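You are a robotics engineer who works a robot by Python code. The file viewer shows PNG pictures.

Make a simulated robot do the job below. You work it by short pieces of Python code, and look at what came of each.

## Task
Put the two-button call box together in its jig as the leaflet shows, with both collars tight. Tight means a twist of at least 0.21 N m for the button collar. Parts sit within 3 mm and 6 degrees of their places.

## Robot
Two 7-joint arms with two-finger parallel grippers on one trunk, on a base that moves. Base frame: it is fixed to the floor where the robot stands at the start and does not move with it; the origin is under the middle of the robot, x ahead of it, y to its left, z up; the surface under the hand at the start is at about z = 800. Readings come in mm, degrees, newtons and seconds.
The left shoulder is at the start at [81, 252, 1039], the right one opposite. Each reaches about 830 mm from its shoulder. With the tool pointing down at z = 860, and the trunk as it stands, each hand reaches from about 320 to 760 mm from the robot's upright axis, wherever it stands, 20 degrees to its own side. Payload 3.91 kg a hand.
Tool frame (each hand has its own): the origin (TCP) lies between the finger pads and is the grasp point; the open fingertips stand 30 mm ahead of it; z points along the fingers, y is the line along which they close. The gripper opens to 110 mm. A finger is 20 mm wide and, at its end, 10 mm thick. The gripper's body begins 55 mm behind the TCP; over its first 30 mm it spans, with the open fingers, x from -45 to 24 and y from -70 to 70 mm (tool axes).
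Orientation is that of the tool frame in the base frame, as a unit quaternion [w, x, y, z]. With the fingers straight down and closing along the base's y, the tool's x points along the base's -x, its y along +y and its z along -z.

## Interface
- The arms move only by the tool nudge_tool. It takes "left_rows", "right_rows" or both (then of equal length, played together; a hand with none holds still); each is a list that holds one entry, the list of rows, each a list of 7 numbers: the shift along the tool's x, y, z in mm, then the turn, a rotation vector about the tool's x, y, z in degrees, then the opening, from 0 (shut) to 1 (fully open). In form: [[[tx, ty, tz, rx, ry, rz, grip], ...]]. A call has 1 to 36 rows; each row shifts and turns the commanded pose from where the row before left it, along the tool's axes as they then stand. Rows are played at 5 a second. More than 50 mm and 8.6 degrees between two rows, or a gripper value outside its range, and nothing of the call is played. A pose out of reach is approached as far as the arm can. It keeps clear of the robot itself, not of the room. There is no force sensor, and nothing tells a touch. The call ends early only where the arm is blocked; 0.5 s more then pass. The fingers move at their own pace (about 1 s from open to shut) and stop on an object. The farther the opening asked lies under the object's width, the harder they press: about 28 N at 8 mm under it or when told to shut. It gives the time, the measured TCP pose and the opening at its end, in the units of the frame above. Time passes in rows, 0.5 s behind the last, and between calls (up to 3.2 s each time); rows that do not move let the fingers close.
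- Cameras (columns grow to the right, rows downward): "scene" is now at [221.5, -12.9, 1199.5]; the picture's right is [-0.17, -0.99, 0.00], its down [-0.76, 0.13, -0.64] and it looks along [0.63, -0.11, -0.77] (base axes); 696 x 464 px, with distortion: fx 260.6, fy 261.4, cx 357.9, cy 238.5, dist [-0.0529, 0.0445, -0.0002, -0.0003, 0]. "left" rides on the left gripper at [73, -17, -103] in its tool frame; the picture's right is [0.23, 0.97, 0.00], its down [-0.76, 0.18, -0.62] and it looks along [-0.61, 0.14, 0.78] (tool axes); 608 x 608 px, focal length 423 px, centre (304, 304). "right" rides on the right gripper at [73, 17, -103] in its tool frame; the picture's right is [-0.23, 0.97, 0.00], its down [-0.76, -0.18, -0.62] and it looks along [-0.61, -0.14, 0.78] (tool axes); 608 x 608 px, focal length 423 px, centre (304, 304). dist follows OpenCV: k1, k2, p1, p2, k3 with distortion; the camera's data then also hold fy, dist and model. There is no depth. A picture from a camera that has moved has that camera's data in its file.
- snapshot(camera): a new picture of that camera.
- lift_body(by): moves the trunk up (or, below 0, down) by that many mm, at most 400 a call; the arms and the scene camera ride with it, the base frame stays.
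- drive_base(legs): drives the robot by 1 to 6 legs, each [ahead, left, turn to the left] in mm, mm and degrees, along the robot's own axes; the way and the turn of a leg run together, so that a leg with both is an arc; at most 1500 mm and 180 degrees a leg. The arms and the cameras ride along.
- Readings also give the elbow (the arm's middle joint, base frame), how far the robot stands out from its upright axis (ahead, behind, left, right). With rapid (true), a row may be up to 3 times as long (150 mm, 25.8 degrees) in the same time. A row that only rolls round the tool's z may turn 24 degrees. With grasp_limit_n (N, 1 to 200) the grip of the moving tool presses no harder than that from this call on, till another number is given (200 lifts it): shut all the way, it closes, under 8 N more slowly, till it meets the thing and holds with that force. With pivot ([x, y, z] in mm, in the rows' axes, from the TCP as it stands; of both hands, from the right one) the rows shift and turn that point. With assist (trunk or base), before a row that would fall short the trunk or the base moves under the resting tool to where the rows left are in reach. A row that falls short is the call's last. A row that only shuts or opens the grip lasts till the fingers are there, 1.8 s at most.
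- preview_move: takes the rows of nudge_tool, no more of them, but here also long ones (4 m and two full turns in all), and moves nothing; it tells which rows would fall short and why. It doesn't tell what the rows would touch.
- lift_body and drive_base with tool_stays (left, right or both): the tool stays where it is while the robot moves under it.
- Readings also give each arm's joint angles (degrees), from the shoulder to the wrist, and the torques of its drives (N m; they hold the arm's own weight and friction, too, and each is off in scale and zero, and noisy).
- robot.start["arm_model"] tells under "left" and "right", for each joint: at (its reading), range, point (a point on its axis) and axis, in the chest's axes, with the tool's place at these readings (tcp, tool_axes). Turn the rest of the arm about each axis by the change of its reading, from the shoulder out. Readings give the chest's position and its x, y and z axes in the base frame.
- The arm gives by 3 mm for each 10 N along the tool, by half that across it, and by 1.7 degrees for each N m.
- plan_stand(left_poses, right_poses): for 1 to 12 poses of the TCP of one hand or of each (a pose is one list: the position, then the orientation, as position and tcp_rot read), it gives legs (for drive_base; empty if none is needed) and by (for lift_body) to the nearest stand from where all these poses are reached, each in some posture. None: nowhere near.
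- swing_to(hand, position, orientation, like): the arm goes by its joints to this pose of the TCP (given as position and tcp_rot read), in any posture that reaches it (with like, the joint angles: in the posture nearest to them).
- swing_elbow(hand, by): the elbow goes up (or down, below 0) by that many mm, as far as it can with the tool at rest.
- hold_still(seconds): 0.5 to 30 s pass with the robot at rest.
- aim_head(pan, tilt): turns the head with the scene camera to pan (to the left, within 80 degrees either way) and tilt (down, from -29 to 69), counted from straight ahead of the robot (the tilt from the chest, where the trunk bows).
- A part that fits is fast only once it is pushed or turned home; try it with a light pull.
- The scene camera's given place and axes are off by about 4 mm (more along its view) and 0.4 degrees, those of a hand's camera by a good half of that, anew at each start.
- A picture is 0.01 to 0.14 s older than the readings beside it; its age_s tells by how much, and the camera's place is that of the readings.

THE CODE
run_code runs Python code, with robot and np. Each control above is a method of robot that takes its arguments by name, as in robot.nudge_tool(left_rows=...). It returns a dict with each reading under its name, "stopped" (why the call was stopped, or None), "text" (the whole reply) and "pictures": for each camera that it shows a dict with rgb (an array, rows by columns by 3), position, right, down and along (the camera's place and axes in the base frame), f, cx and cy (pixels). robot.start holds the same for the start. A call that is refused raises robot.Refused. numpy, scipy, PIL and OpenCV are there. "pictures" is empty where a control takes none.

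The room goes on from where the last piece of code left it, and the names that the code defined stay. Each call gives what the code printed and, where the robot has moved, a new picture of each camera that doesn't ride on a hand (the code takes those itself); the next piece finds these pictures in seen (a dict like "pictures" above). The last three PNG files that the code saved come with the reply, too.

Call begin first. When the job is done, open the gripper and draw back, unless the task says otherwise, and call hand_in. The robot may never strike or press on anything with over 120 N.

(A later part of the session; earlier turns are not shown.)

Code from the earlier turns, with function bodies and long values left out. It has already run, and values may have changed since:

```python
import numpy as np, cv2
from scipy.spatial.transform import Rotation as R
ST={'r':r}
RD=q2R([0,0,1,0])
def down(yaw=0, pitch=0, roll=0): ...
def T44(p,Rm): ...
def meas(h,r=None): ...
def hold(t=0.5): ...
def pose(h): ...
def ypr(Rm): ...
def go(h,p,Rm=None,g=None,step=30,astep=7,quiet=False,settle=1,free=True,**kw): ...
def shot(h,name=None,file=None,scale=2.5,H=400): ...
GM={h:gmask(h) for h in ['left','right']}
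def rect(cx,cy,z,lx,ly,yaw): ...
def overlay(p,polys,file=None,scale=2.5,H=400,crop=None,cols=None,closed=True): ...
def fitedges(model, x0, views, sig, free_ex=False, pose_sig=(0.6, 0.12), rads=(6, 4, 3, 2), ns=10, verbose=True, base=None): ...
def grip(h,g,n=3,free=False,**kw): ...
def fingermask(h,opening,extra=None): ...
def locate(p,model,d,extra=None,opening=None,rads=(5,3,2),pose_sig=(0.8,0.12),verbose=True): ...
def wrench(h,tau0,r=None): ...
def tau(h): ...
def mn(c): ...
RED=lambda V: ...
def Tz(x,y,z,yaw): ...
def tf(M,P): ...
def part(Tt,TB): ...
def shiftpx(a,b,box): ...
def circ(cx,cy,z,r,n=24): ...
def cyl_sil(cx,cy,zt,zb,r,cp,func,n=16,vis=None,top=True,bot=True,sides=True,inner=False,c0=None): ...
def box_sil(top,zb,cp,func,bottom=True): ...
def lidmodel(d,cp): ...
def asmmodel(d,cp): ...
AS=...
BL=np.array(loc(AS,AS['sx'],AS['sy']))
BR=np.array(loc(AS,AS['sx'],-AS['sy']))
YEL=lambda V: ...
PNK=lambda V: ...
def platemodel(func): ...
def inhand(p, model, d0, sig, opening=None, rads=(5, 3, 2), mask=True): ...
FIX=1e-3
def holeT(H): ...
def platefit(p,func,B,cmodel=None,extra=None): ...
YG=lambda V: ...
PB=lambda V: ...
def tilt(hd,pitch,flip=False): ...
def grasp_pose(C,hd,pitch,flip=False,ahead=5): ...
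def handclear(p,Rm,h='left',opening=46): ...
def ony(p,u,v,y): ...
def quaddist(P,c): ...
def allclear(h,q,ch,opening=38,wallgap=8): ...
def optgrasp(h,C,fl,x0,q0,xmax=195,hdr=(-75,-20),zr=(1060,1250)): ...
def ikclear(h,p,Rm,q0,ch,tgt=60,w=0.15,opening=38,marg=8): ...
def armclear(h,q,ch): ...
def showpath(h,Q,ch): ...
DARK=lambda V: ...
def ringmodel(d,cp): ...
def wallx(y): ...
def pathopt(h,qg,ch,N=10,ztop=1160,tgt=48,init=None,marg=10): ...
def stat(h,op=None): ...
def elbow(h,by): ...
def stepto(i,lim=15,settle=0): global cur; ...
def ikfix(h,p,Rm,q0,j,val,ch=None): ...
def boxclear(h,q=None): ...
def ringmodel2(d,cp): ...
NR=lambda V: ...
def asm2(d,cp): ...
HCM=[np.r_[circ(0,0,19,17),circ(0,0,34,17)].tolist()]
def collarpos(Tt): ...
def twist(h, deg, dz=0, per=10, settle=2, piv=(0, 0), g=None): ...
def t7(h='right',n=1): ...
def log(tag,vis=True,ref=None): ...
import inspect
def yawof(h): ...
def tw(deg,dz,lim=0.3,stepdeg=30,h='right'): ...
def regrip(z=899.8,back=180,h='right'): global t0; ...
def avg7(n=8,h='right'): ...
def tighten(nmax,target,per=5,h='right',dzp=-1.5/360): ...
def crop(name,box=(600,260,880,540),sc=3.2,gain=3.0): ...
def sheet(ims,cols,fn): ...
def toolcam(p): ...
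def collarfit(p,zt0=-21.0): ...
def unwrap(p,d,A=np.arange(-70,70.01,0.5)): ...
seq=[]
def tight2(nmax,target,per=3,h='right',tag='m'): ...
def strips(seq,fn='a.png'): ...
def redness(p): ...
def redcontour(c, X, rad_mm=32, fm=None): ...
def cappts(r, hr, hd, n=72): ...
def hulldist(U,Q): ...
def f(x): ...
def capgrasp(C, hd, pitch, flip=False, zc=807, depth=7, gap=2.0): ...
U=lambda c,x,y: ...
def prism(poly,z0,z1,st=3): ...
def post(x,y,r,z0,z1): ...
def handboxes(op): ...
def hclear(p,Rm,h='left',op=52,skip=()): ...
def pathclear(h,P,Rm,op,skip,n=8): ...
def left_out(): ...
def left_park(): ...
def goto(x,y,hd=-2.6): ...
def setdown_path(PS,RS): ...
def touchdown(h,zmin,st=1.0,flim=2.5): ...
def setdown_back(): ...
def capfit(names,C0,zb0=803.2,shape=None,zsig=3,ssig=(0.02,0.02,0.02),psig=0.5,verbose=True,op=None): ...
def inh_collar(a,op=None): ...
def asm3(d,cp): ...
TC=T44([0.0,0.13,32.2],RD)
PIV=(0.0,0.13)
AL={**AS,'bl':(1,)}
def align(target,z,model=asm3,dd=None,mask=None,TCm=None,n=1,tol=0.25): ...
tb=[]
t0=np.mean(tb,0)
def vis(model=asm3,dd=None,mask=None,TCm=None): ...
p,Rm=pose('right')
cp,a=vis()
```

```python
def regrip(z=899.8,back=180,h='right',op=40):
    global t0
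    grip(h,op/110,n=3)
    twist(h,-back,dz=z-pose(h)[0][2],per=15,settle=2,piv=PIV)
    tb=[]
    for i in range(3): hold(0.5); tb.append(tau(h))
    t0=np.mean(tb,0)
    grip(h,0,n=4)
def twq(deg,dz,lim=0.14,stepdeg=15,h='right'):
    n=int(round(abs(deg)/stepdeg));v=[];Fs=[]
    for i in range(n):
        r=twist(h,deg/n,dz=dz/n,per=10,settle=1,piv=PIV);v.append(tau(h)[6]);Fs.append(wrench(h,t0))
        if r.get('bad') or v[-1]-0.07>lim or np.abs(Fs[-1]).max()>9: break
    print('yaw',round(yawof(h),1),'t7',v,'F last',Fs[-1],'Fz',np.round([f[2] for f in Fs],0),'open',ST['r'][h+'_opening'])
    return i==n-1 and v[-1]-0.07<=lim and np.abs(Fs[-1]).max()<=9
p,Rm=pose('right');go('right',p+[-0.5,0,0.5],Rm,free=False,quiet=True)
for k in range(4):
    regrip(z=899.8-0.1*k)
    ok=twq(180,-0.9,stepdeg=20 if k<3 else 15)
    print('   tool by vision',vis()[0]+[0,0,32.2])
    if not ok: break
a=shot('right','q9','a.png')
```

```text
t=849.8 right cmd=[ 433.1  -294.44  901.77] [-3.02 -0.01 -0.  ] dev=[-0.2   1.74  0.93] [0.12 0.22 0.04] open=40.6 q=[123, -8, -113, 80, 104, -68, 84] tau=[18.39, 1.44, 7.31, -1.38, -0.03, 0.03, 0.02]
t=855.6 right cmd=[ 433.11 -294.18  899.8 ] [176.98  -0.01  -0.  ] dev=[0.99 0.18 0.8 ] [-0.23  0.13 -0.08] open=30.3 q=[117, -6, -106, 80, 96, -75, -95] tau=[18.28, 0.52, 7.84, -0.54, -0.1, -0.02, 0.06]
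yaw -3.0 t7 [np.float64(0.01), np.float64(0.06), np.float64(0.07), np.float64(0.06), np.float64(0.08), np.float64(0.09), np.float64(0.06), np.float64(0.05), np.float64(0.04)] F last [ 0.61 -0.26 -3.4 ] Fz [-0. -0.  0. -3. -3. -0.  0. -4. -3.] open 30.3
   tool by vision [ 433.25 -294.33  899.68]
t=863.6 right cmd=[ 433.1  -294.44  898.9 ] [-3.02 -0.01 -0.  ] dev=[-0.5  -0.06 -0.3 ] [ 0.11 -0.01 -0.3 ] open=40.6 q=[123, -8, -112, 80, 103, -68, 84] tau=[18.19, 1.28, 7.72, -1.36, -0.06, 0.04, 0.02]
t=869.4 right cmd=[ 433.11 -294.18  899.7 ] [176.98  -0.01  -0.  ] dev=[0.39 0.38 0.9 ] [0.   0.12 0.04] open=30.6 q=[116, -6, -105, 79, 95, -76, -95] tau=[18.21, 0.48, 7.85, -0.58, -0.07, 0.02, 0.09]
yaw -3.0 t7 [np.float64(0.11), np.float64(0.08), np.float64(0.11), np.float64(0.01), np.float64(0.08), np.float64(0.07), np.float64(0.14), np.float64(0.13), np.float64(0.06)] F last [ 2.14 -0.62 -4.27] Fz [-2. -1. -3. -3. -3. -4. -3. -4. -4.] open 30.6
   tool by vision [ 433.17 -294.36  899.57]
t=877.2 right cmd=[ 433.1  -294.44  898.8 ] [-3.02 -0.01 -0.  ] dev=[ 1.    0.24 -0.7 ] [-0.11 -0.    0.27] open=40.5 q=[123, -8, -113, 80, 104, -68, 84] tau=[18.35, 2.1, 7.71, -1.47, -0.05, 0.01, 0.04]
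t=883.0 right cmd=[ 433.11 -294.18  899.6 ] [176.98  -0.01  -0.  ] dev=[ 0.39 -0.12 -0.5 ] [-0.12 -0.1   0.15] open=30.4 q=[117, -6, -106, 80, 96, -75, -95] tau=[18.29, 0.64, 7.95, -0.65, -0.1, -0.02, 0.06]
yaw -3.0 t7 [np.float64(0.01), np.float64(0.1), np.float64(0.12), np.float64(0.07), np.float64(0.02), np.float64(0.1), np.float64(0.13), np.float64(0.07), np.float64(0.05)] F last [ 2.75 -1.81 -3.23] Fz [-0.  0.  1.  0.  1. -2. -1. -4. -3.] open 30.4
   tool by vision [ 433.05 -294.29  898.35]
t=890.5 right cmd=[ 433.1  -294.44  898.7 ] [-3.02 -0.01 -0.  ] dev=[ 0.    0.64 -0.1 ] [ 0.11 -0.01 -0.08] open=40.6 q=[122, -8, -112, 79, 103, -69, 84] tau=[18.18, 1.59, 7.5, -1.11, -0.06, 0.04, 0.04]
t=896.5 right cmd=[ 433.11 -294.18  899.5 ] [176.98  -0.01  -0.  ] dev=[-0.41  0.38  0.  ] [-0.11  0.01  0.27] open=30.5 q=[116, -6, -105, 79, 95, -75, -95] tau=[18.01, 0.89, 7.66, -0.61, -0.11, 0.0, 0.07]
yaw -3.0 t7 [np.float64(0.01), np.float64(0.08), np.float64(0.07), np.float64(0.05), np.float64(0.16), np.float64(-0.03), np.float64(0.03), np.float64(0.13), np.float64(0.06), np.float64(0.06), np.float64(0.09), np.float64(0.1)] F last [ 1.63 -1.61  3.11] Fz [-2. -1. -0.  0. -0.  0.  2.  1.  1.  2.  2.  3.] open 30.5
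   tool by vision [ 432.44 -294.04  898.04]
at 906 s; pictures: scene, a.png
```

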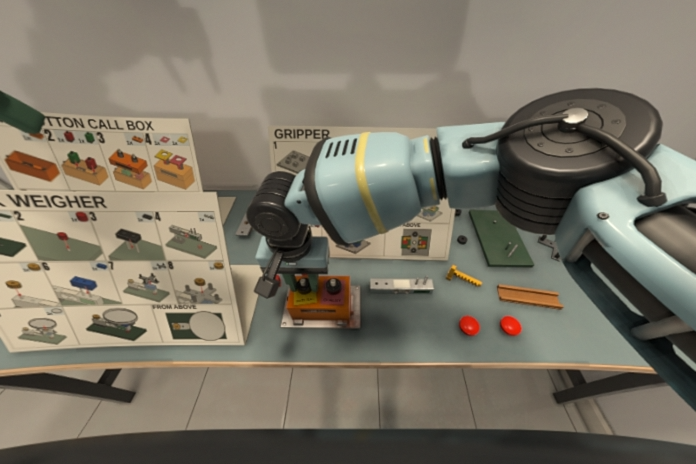

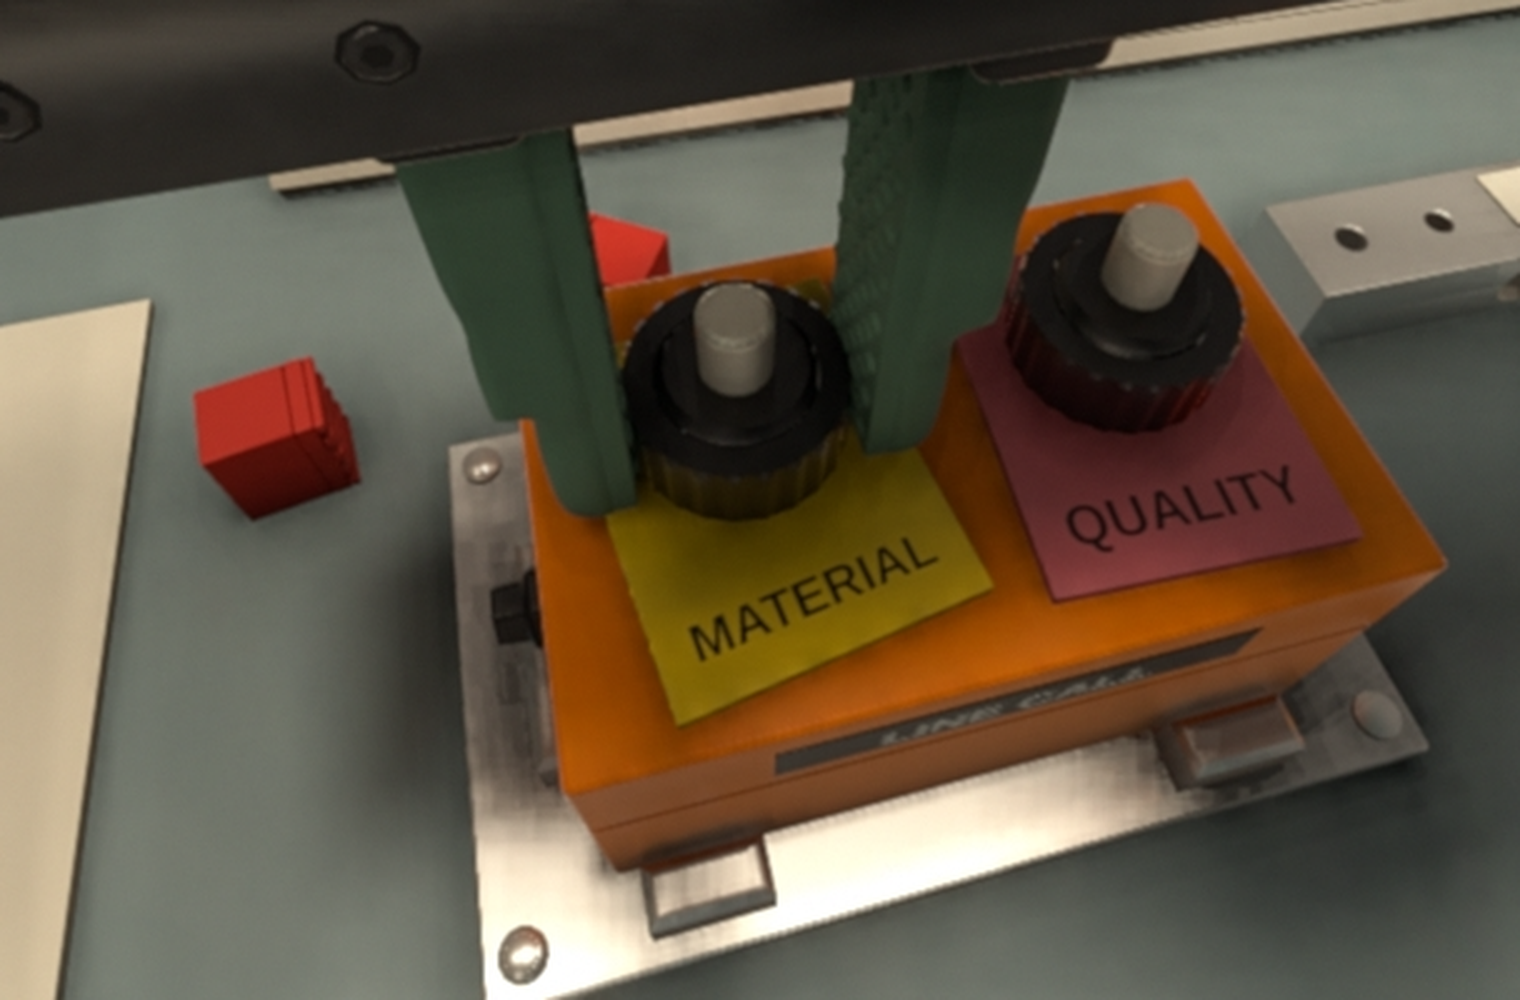

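```python
p,Rm=pose('right')
grip('right',41/110,n=3)
go('right',p+[0,0,6],Rm,free=False,step=6,settle=1)
go('right',p+[0,0,32],Rm,step=10,settle=2)
a=shot('right','z0','a.png')
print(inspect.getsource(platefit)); print(YG,PB)
```

```text
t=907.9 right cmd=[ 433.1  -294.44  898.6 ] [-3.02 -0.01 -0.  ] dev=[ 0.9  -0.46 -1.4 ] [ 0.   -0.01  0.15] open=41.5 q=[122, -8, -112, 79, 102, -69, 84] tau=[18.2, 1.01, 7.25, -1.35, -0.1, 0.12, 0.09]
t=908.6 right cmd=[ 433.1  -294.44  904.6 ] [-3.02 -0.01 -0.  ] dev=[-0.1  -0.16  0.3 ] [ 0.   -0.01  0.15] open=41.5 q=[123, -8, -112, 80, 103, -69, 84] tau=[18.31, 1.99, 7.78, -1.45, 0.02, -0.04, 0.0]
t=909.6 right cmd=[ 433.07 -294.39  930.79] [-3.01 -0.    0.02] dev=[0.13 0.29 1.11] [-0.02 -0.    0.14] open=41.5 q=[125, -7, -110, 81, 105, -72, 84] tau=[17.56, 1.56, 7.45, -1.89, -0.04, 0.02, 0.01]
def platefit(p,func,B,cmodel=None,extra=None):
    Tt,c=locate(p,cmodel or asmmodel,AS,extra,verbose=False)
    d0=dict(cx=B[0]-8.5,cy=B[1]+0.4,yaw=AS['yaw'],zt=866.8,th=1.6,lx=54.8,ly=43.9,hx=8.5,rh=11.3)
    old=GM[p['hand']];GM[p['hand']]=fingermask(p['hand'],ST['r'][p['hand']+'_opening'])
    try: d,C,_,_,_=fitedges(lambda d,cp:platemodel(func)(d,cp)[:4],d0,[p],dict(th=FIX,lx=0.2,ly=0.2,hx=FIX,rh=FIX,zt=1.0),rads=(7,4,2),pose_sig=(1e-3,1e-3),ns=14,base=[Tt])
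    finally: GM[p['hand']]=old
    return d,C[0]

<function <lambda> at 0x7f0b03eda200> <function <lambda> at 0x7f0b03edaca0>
at 910 s; pictures: scene, a.png
```

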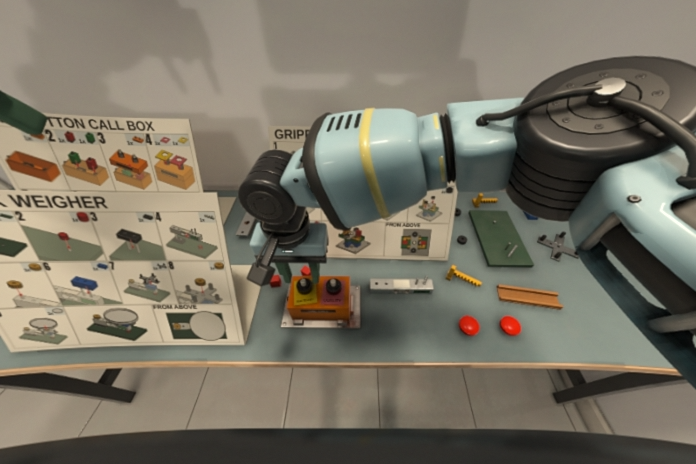

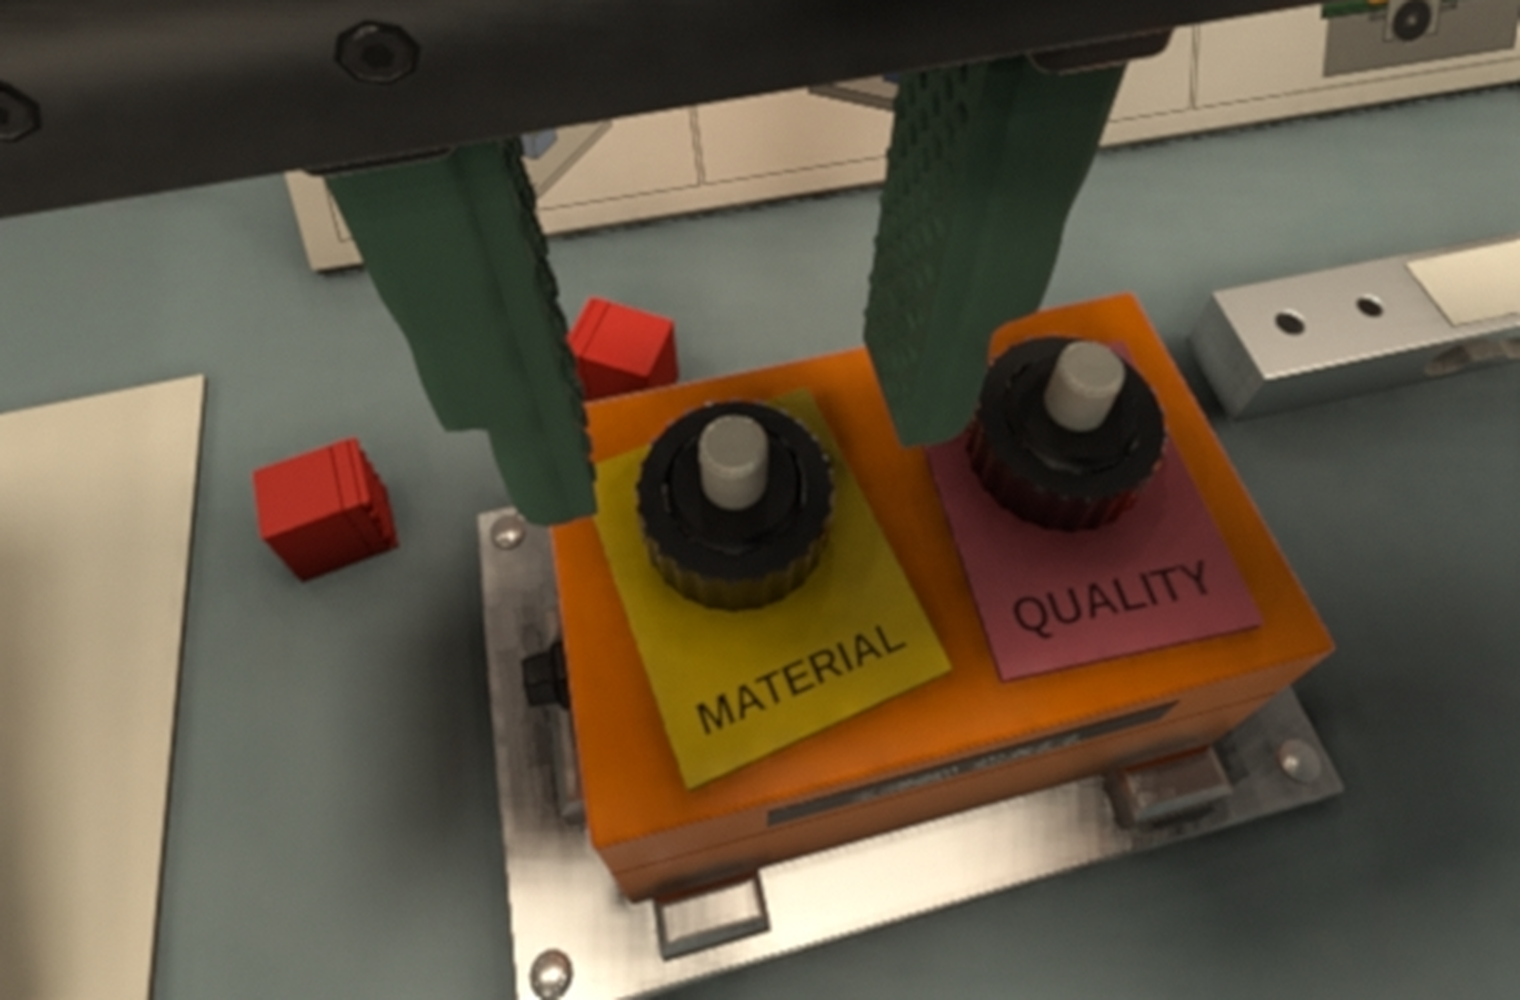

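```python
A0={**AS,'bl':()}
def platefit2(p,func,B,yaw0=None,op=None,verbose=True,extra=None):
    Tt,c=locate(p,asm3,A0,extra,opening=op,verbose=False)
    y0=AS['yaw'] if yaw0 is None else yaw0;u=np.array([np.cos(np.radians(y0)),np.sin(np.radians(y0))])
    d0=dict(cx=B[0]-8.3*u[0],cy=B[1]-8.3*u[1],yaw=y0,zt=866.7,th=1.6,lx=54.8,ly=43.95,hx=8.5,rh=11.3)
    old=GM[p['hand']];GM[p['hand']]=fingermask(p['hand'],op or ST['r'][p['hand']+'_opening'],extra)
    try: d,C,_,_,_=fitedges(lambda d,cp:platemodel(func)(d,cp)[:4],d0,[p],dict(th=FIX,lx=0.05,ly=0.05,hx=FIX,rh=FIX,zt=1.0),rads=(8,5,3,2),pose_sig=(1e-3,1e-3),ns=14,base=[Tt],verbose=False)
    finally: GM[p['hand']]=old
    u=np.array([np.cos(np.radians(d['yaw'])),np.sin(np.radians(d['yaw']))])
    if verbose: print('plate yaw vs box',round(d['yaw']-AS['yaw'],2),'zt',round(d['zt'],2),'hole off',(np.array([d['cx'],d['cy']])+8.3*u-B).round(2),'tool',Tt[:3,3].round(2))
    return d,C[0],Tt
dy,c,Tt=platefit2(a,YG,BL,8);dp_,c,_=platefit2(a,PB,BR,-5)
overlay(c,[rect(d['cx'],d['cy'],d['zt'],d['lx'],d['ly'],d['yaw']) for d in (dy,dp_)]+[rect(AS['cx'],AS['cy'],AS['zt'],AS['bx'],AS['by'],AS['yaw'])],'a.png')
```

```text
plate yaw vs box 9.36 zt 866.61 hole off [ 0.8  -0.29] tool [ 432.37 -295.12  931.64]
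plate yaw vs box -2.26 zt 866.12 hole off [ 0.74 -0.48] tool [ 432.37 -295.12  931.64]
at 910 s; pictures: a.png
```

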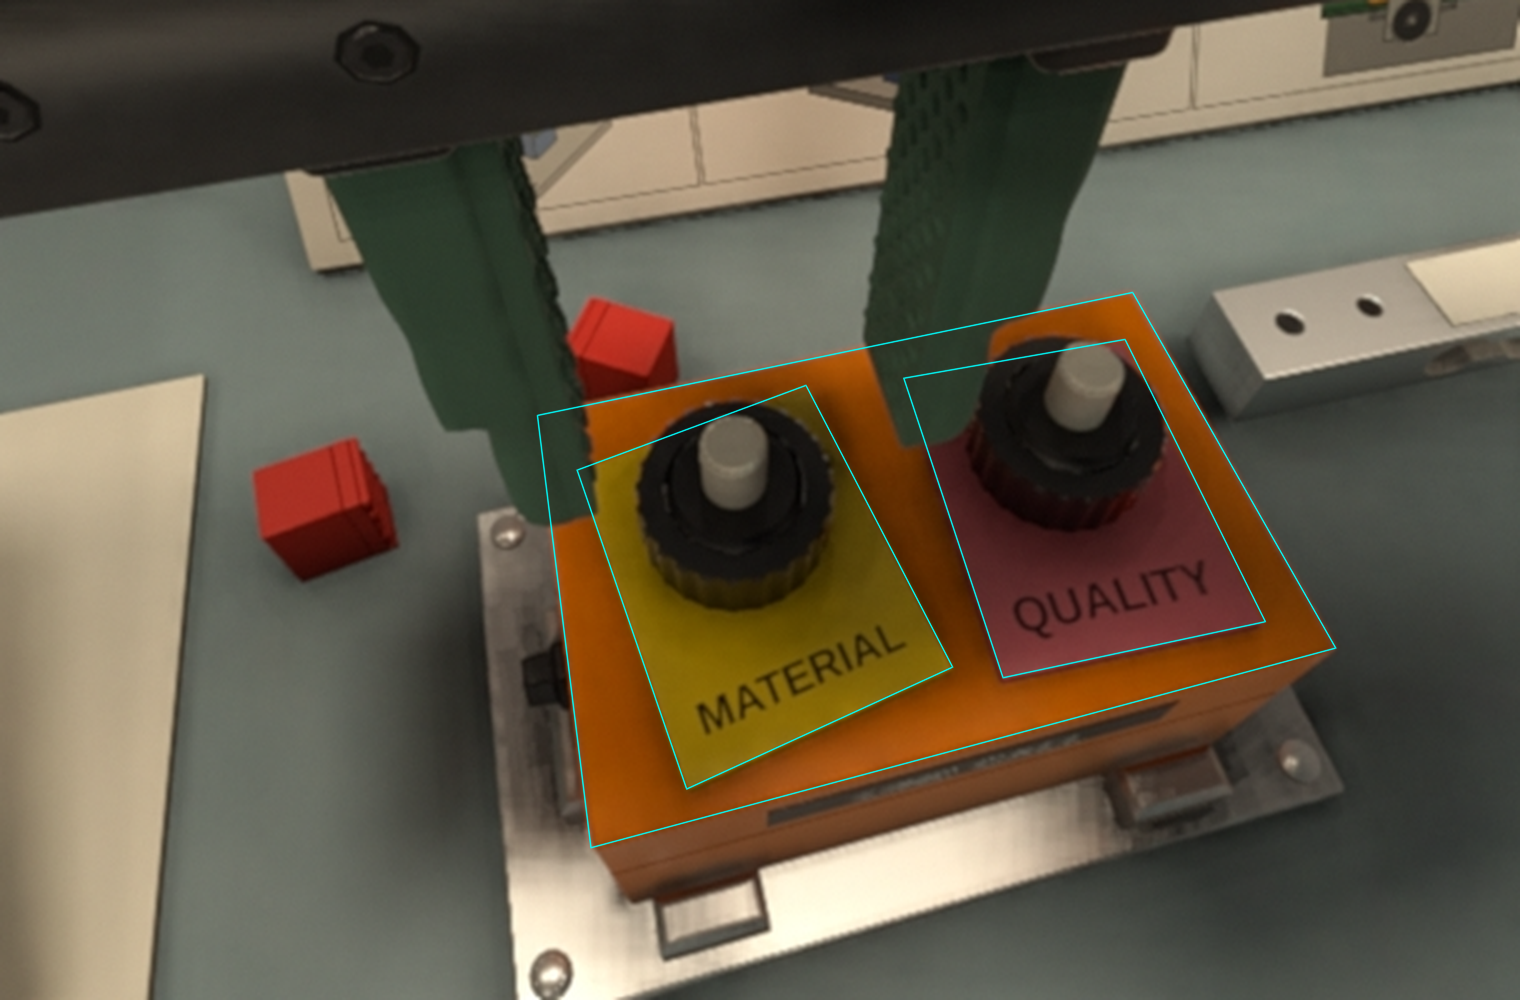

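```python
p,Rm=pose('right')
go('right',[p[0],p[1]+0.5,912],down(6),g=38/110,step=10,settle=2)
go('right',[p[0],p[1]+0.5,901.5],down(6),step=5,settle=2)
print(vis()[0]+[0,0,32.2])
ok=touchdown('right',894.5,st=0.8,flim=2.3);print(ok)
a=shot('right','z1','a.png');platefit2(a,YG,BL,7);
```

```text
t=910.5 right cmd=[ 433.03 -293.87  912.1 ] [ 6.   -0.    0.01] dev=[-0.33  0.17  0.9 ] [-0.13  0.1  -0.04] open=37.3 q=[122, -7, -110, 80, 102, -71, 75] tau=[18.03, 1.93, 7.4, -1.12, -0.01, 0.06, 0.1]
t=911.7 right cmd=[ 433.02 -293.87  901.52] [ 6.   -0.01 -0.  ] dev=[-0.42  0.27  0.28] [-0.12  0.1  -0.04] open=37.3 q=[123, -8, -112, 80, 103, -69, 75] tau=[17.4, 2.21, 7.45, -1.66, -0.02, 0.0, -0.03]
[ 432.15 -294.01  902.56]
z 900.7 mz 902.1 F [ 0.42  0.49 -0.63]
z 899.9 mz 899.8 F [ 0.27  0.2  -0.7 ]
z 899.1 mz 898.3 F [ 0.25  0.45 -0.12]
z 898.3 mz 898.4 F [-0.07  0.29  0.18]
z 897.5 mz 897.4 F [-0.22  0.63 -1.57]
z 896.7 mz 898.3 F [-0.16 -0.02 -2.42]
True
plate yaw vs box 9.43 zt 867.07 hole off [-0.04  0.12] tool [ 432.45 -294.29  898.07]
at 916 s; pictures: scene, a.png
```

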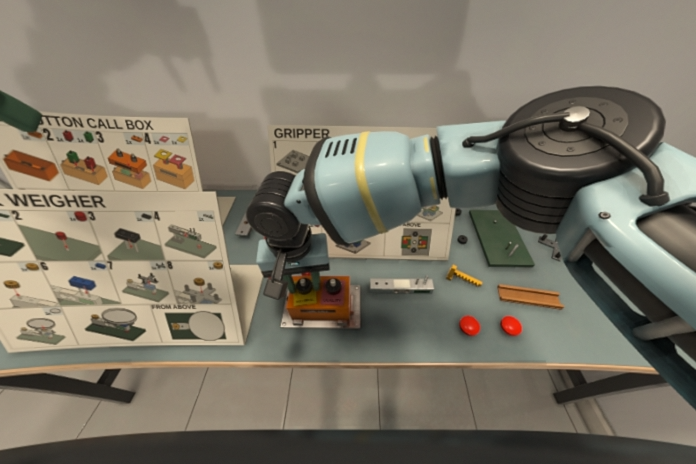

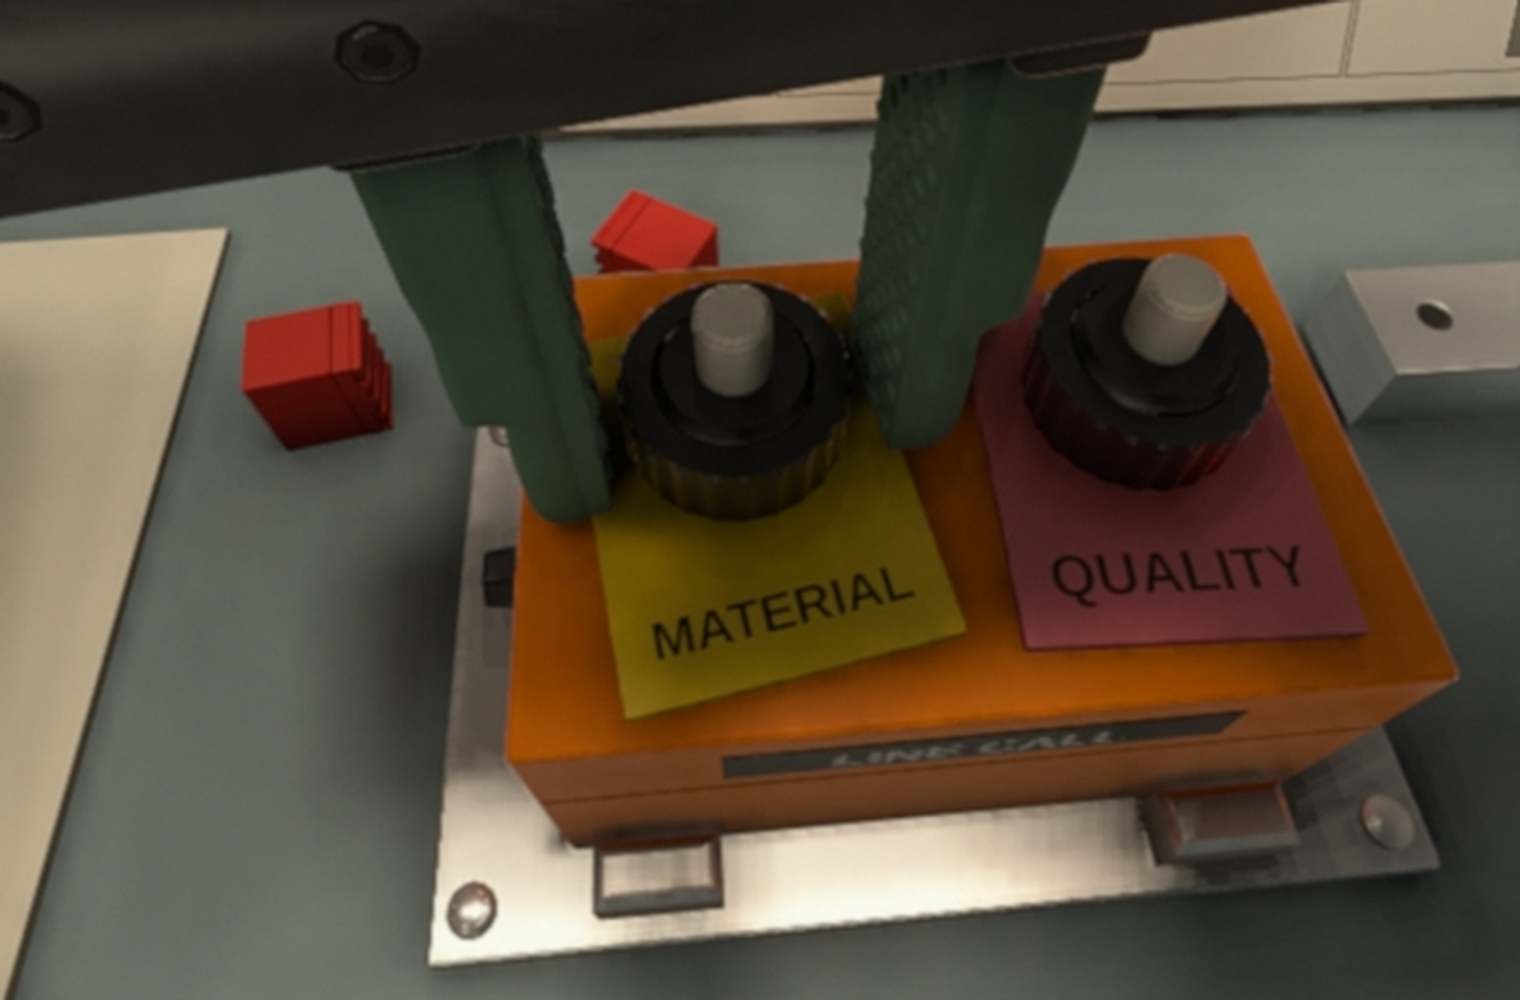

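```python
yy=9.4
for i in range(5):
    st=min(4,yy-1.0)
    if st<0.6: break
    twist('right',st,per=2,settle=2,piv=PIV)
    a=shot('right','z2');d,c,Tt=platefit2(a,YG,BL,AS['yaw']+yy-st*0.7);yy=d['yaw']-AS['yaw']
p,Rm=pose('right');go('right',p+[0,0,6],Rm,free=False,step=3,settle=2)
a=shot('right','z3','a.png');platefit2(a,YG,BL,AS['yaw']+yy);platefit2(a,PB,BR,-5);
```

```text
plate yaw vs box 6.16 zt 866.95 hole off [0.01 0.21] tool [ 432.3  -294.22  898.06]
plate yaw vs box 2.69 zt 866.91 hole off [0.11 0.14] tool [ 432.28 -294.37  898.03]
plate yaw vs box 1.38 zt 866.88 hole off [0.15 0.04] tool [ 432.25 -294.52  897.93]
t=919.7 right cmd=[ 433.   -293.87  902.72] [-3.68 -0.01 -0.  ] dev=[-0.1  -0.83 -0.12] [ 0.11 -0.13  0.13] open=37.5 q=[123, -8, -112, 80, 103, -69, 85] tau=[17.94, 1.29, 7.27, -1.67, -0.05, -0.01, 0.02]
plate yaw vs box 1.3 zt 866.82 hole off [ 0.17 -0.1 ] tool [ 432.06 -294.58  903.31]
plate yaw vs box -2.52 zt 865.66 hole off [ 1.   -1.02] tool [ 432.06 -294.58  903.31]
at 920 s; pictures: scene, a.png
```

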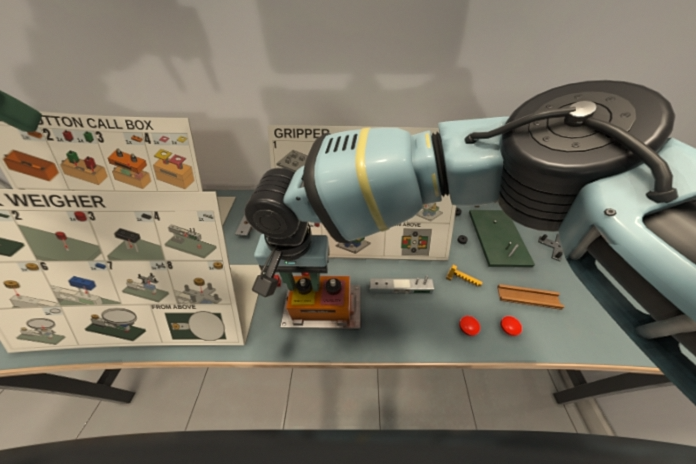

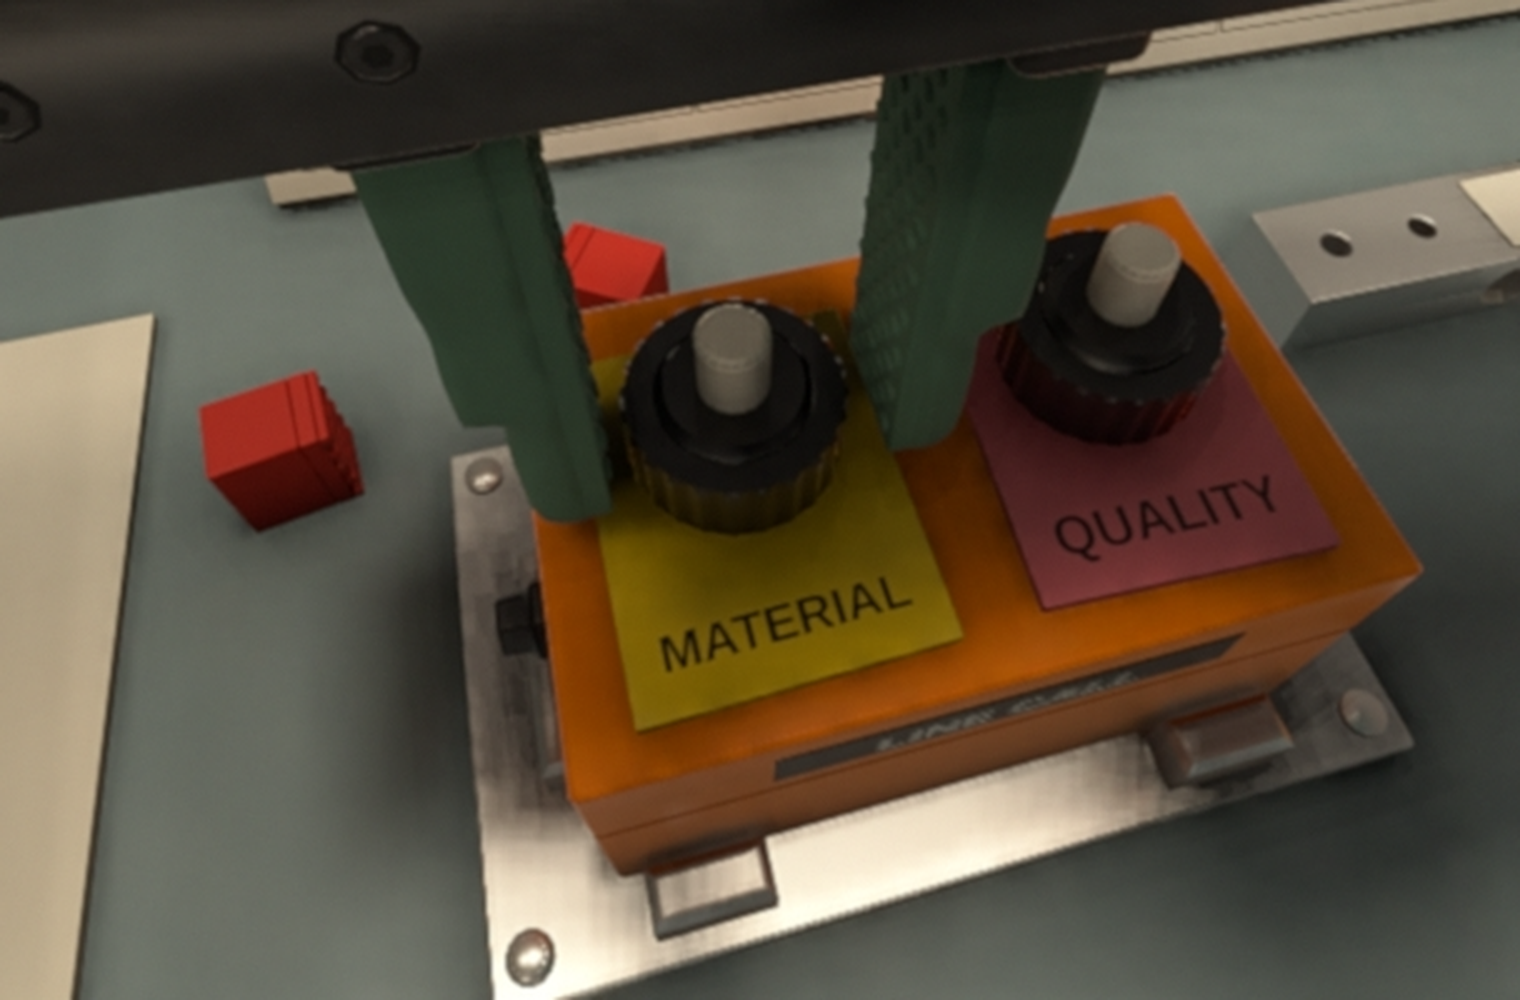

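```python
grip('right',41/110,n=2)
twist('right',-(177-yawof('right')),dz=0.3,per=15,settle=2,piv=PIV)
p,Rm=pose('right');go('right',[433.1,-294.0,901.6],Rm,free=False,settle=2)
print('tool by vision',vis(dd=A0)[0]+[0,0,32.2])
tb=[]
for i in range(3): hold(0.5); tb.append(tau('right'))
t0=np.mean(tb,0)
grip('right',0,n=4,grasp_limit_n=26)
ok=twq(100,-0.55,stepdeg=20,lim=0.13)
if ok: ok=twq(80,-0.3,stepdeg=8,lim=0.15)
a=shot('right','z4','a.png');platefit2(a,YG,BL,AS['yaw']+1);
```

```text
t=920.3 right cmd=[ 433.   -293.87  902.72] [-3.68 -0.01 -0.  ] dev=[ 0.   -0.83 -0.02] [ 0.11 -0.13  0.13] open=41.6 q=[123, -8, -112, 80, 103, -69, 85] tau=[18.05, 1.52, 7.41, -1.44, -0.06, 0.02, 0.04]
t=924.1 right cmd=[ 433.1 -294.   901.6] [177.    -0.01  -0.  ] dev=[0.4 0.2 0.4] [-0.11  0.01  0.02] open=41.6 q=[117, -6, -105, 80, 96, -76, -95] tau=[17.92, 0.43, 7.9, -0.59, -0.07, 0.0, 0.06]
tool by vision [ 431.67 -294.1   901.92]
t=926.8 right cmd=[ 433.1 -294.   901.6] [177.    -0.01  -0.  ] dev=[ 0.9  0.3 -1.5] [-0.11  0.01  0.02] open=30.2 q=[117, -6, -105, 80, 95, -76, -95] tau=[18.22, 0.72, 7.56, -0.7, -0.07, -0.09, 0.03]
yaw 77.0 t7 [np.float64(0.13), np.float64(0.01), np.float64(0.14), np.float64(0.08), np.float64(0.01)] F last [ 0.36 -0.07 -0.66] Fz [ 0.  2. -0.  0. -1.] open 30.2
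yaw 21.0 t7 [np.float64(0.14), np.float64(0.13), np.float64(0.16), np.float64(0.16), np.float64(0.07), np.float64(0.17), np.float64(0.23)] F last [-0.12 -0.46  0.43] Fz [-0. -1. -0. -0.  1.  1.  0.] open 30.2
plate yaw vs box 0.29 zt 866.75 hole off [0.5  0.05] tool [ 433.01 -294.08  900.54]
at 935 s; pictures: scene, a.png
```

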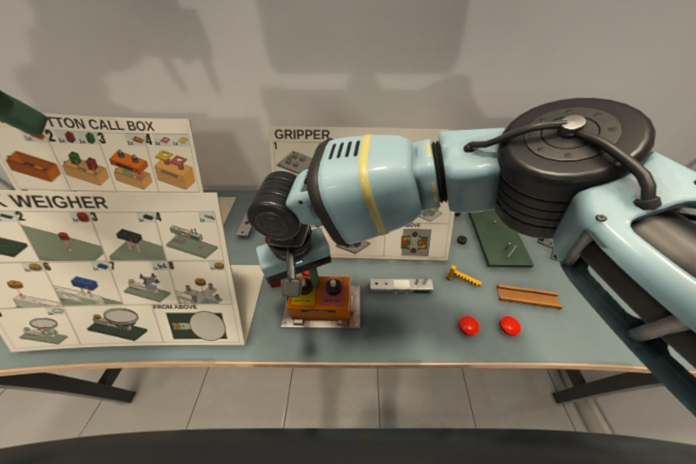

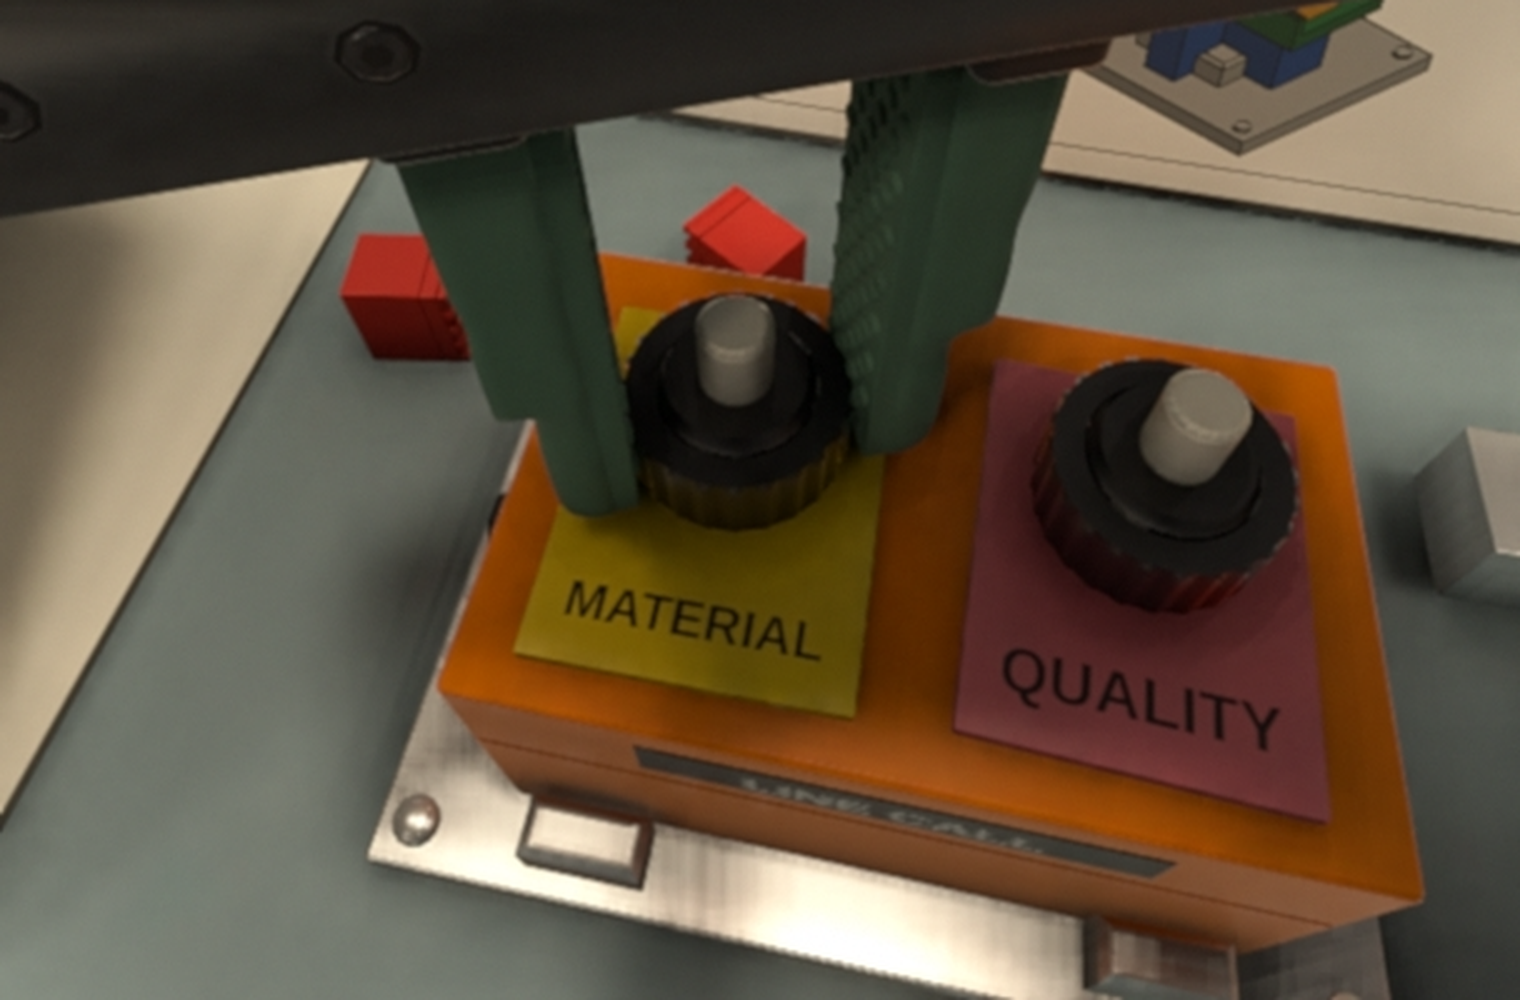

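```python
v=tight2(13,0.42,per=3)
strips(seq,'b.png')
a=shot('right','z5','a.png');platefit2(a,YG,BL,AS['yaw']);
```

```text
yaw 18.0 lag 0.42 mz 900.0 F [ 2.06 -0.35  0.38] t7 0.26 open 30.2
yaw 15.0 lag 0.51 mz 900.1 F [1.   0.28 0.28] t7 0.26 open 30.2
yaw 12.0 lag 0.4 mz 900.1 F [ 0.59 -3.18  0.98] t7 0.32 open 30.2
yaw 9.0 lag 0.29 mz 900.1 F [ 0.3  -2.98  0.49] t7 0.35 open 30.2
yaw 6.0 lag 0.77 mz 900.1 F [ 2.43 -1.18 -0.34] t7 0.35 open 30.2
yaw 3.0 lag 0.9 mz 900.2 F [ 3.01 -0.63 -0.06] t7 0.31 open 30.2
yaw -0.0 lag 0.57 mz 900.2 F [ 2.31 -0.91  0.76] t7 0.35 open 30.2
yaw -3.0 lag 0.48 mz 900.0 F [ 1.2  -0.44 -1.86] t7 0.42 open 30.2
yaw -6.0 lag 0.61 mz 900.0 F [ 0.75 -0.3  -0.02] t7 0.43 open 30.2
plate yaw vs box -0.66 zt 866.46 hole off [ 1.23 -0.4 ] tool [ 433.63 -294.67  900.06]
at 940 s; pictures: scene, b.png, a.png
```

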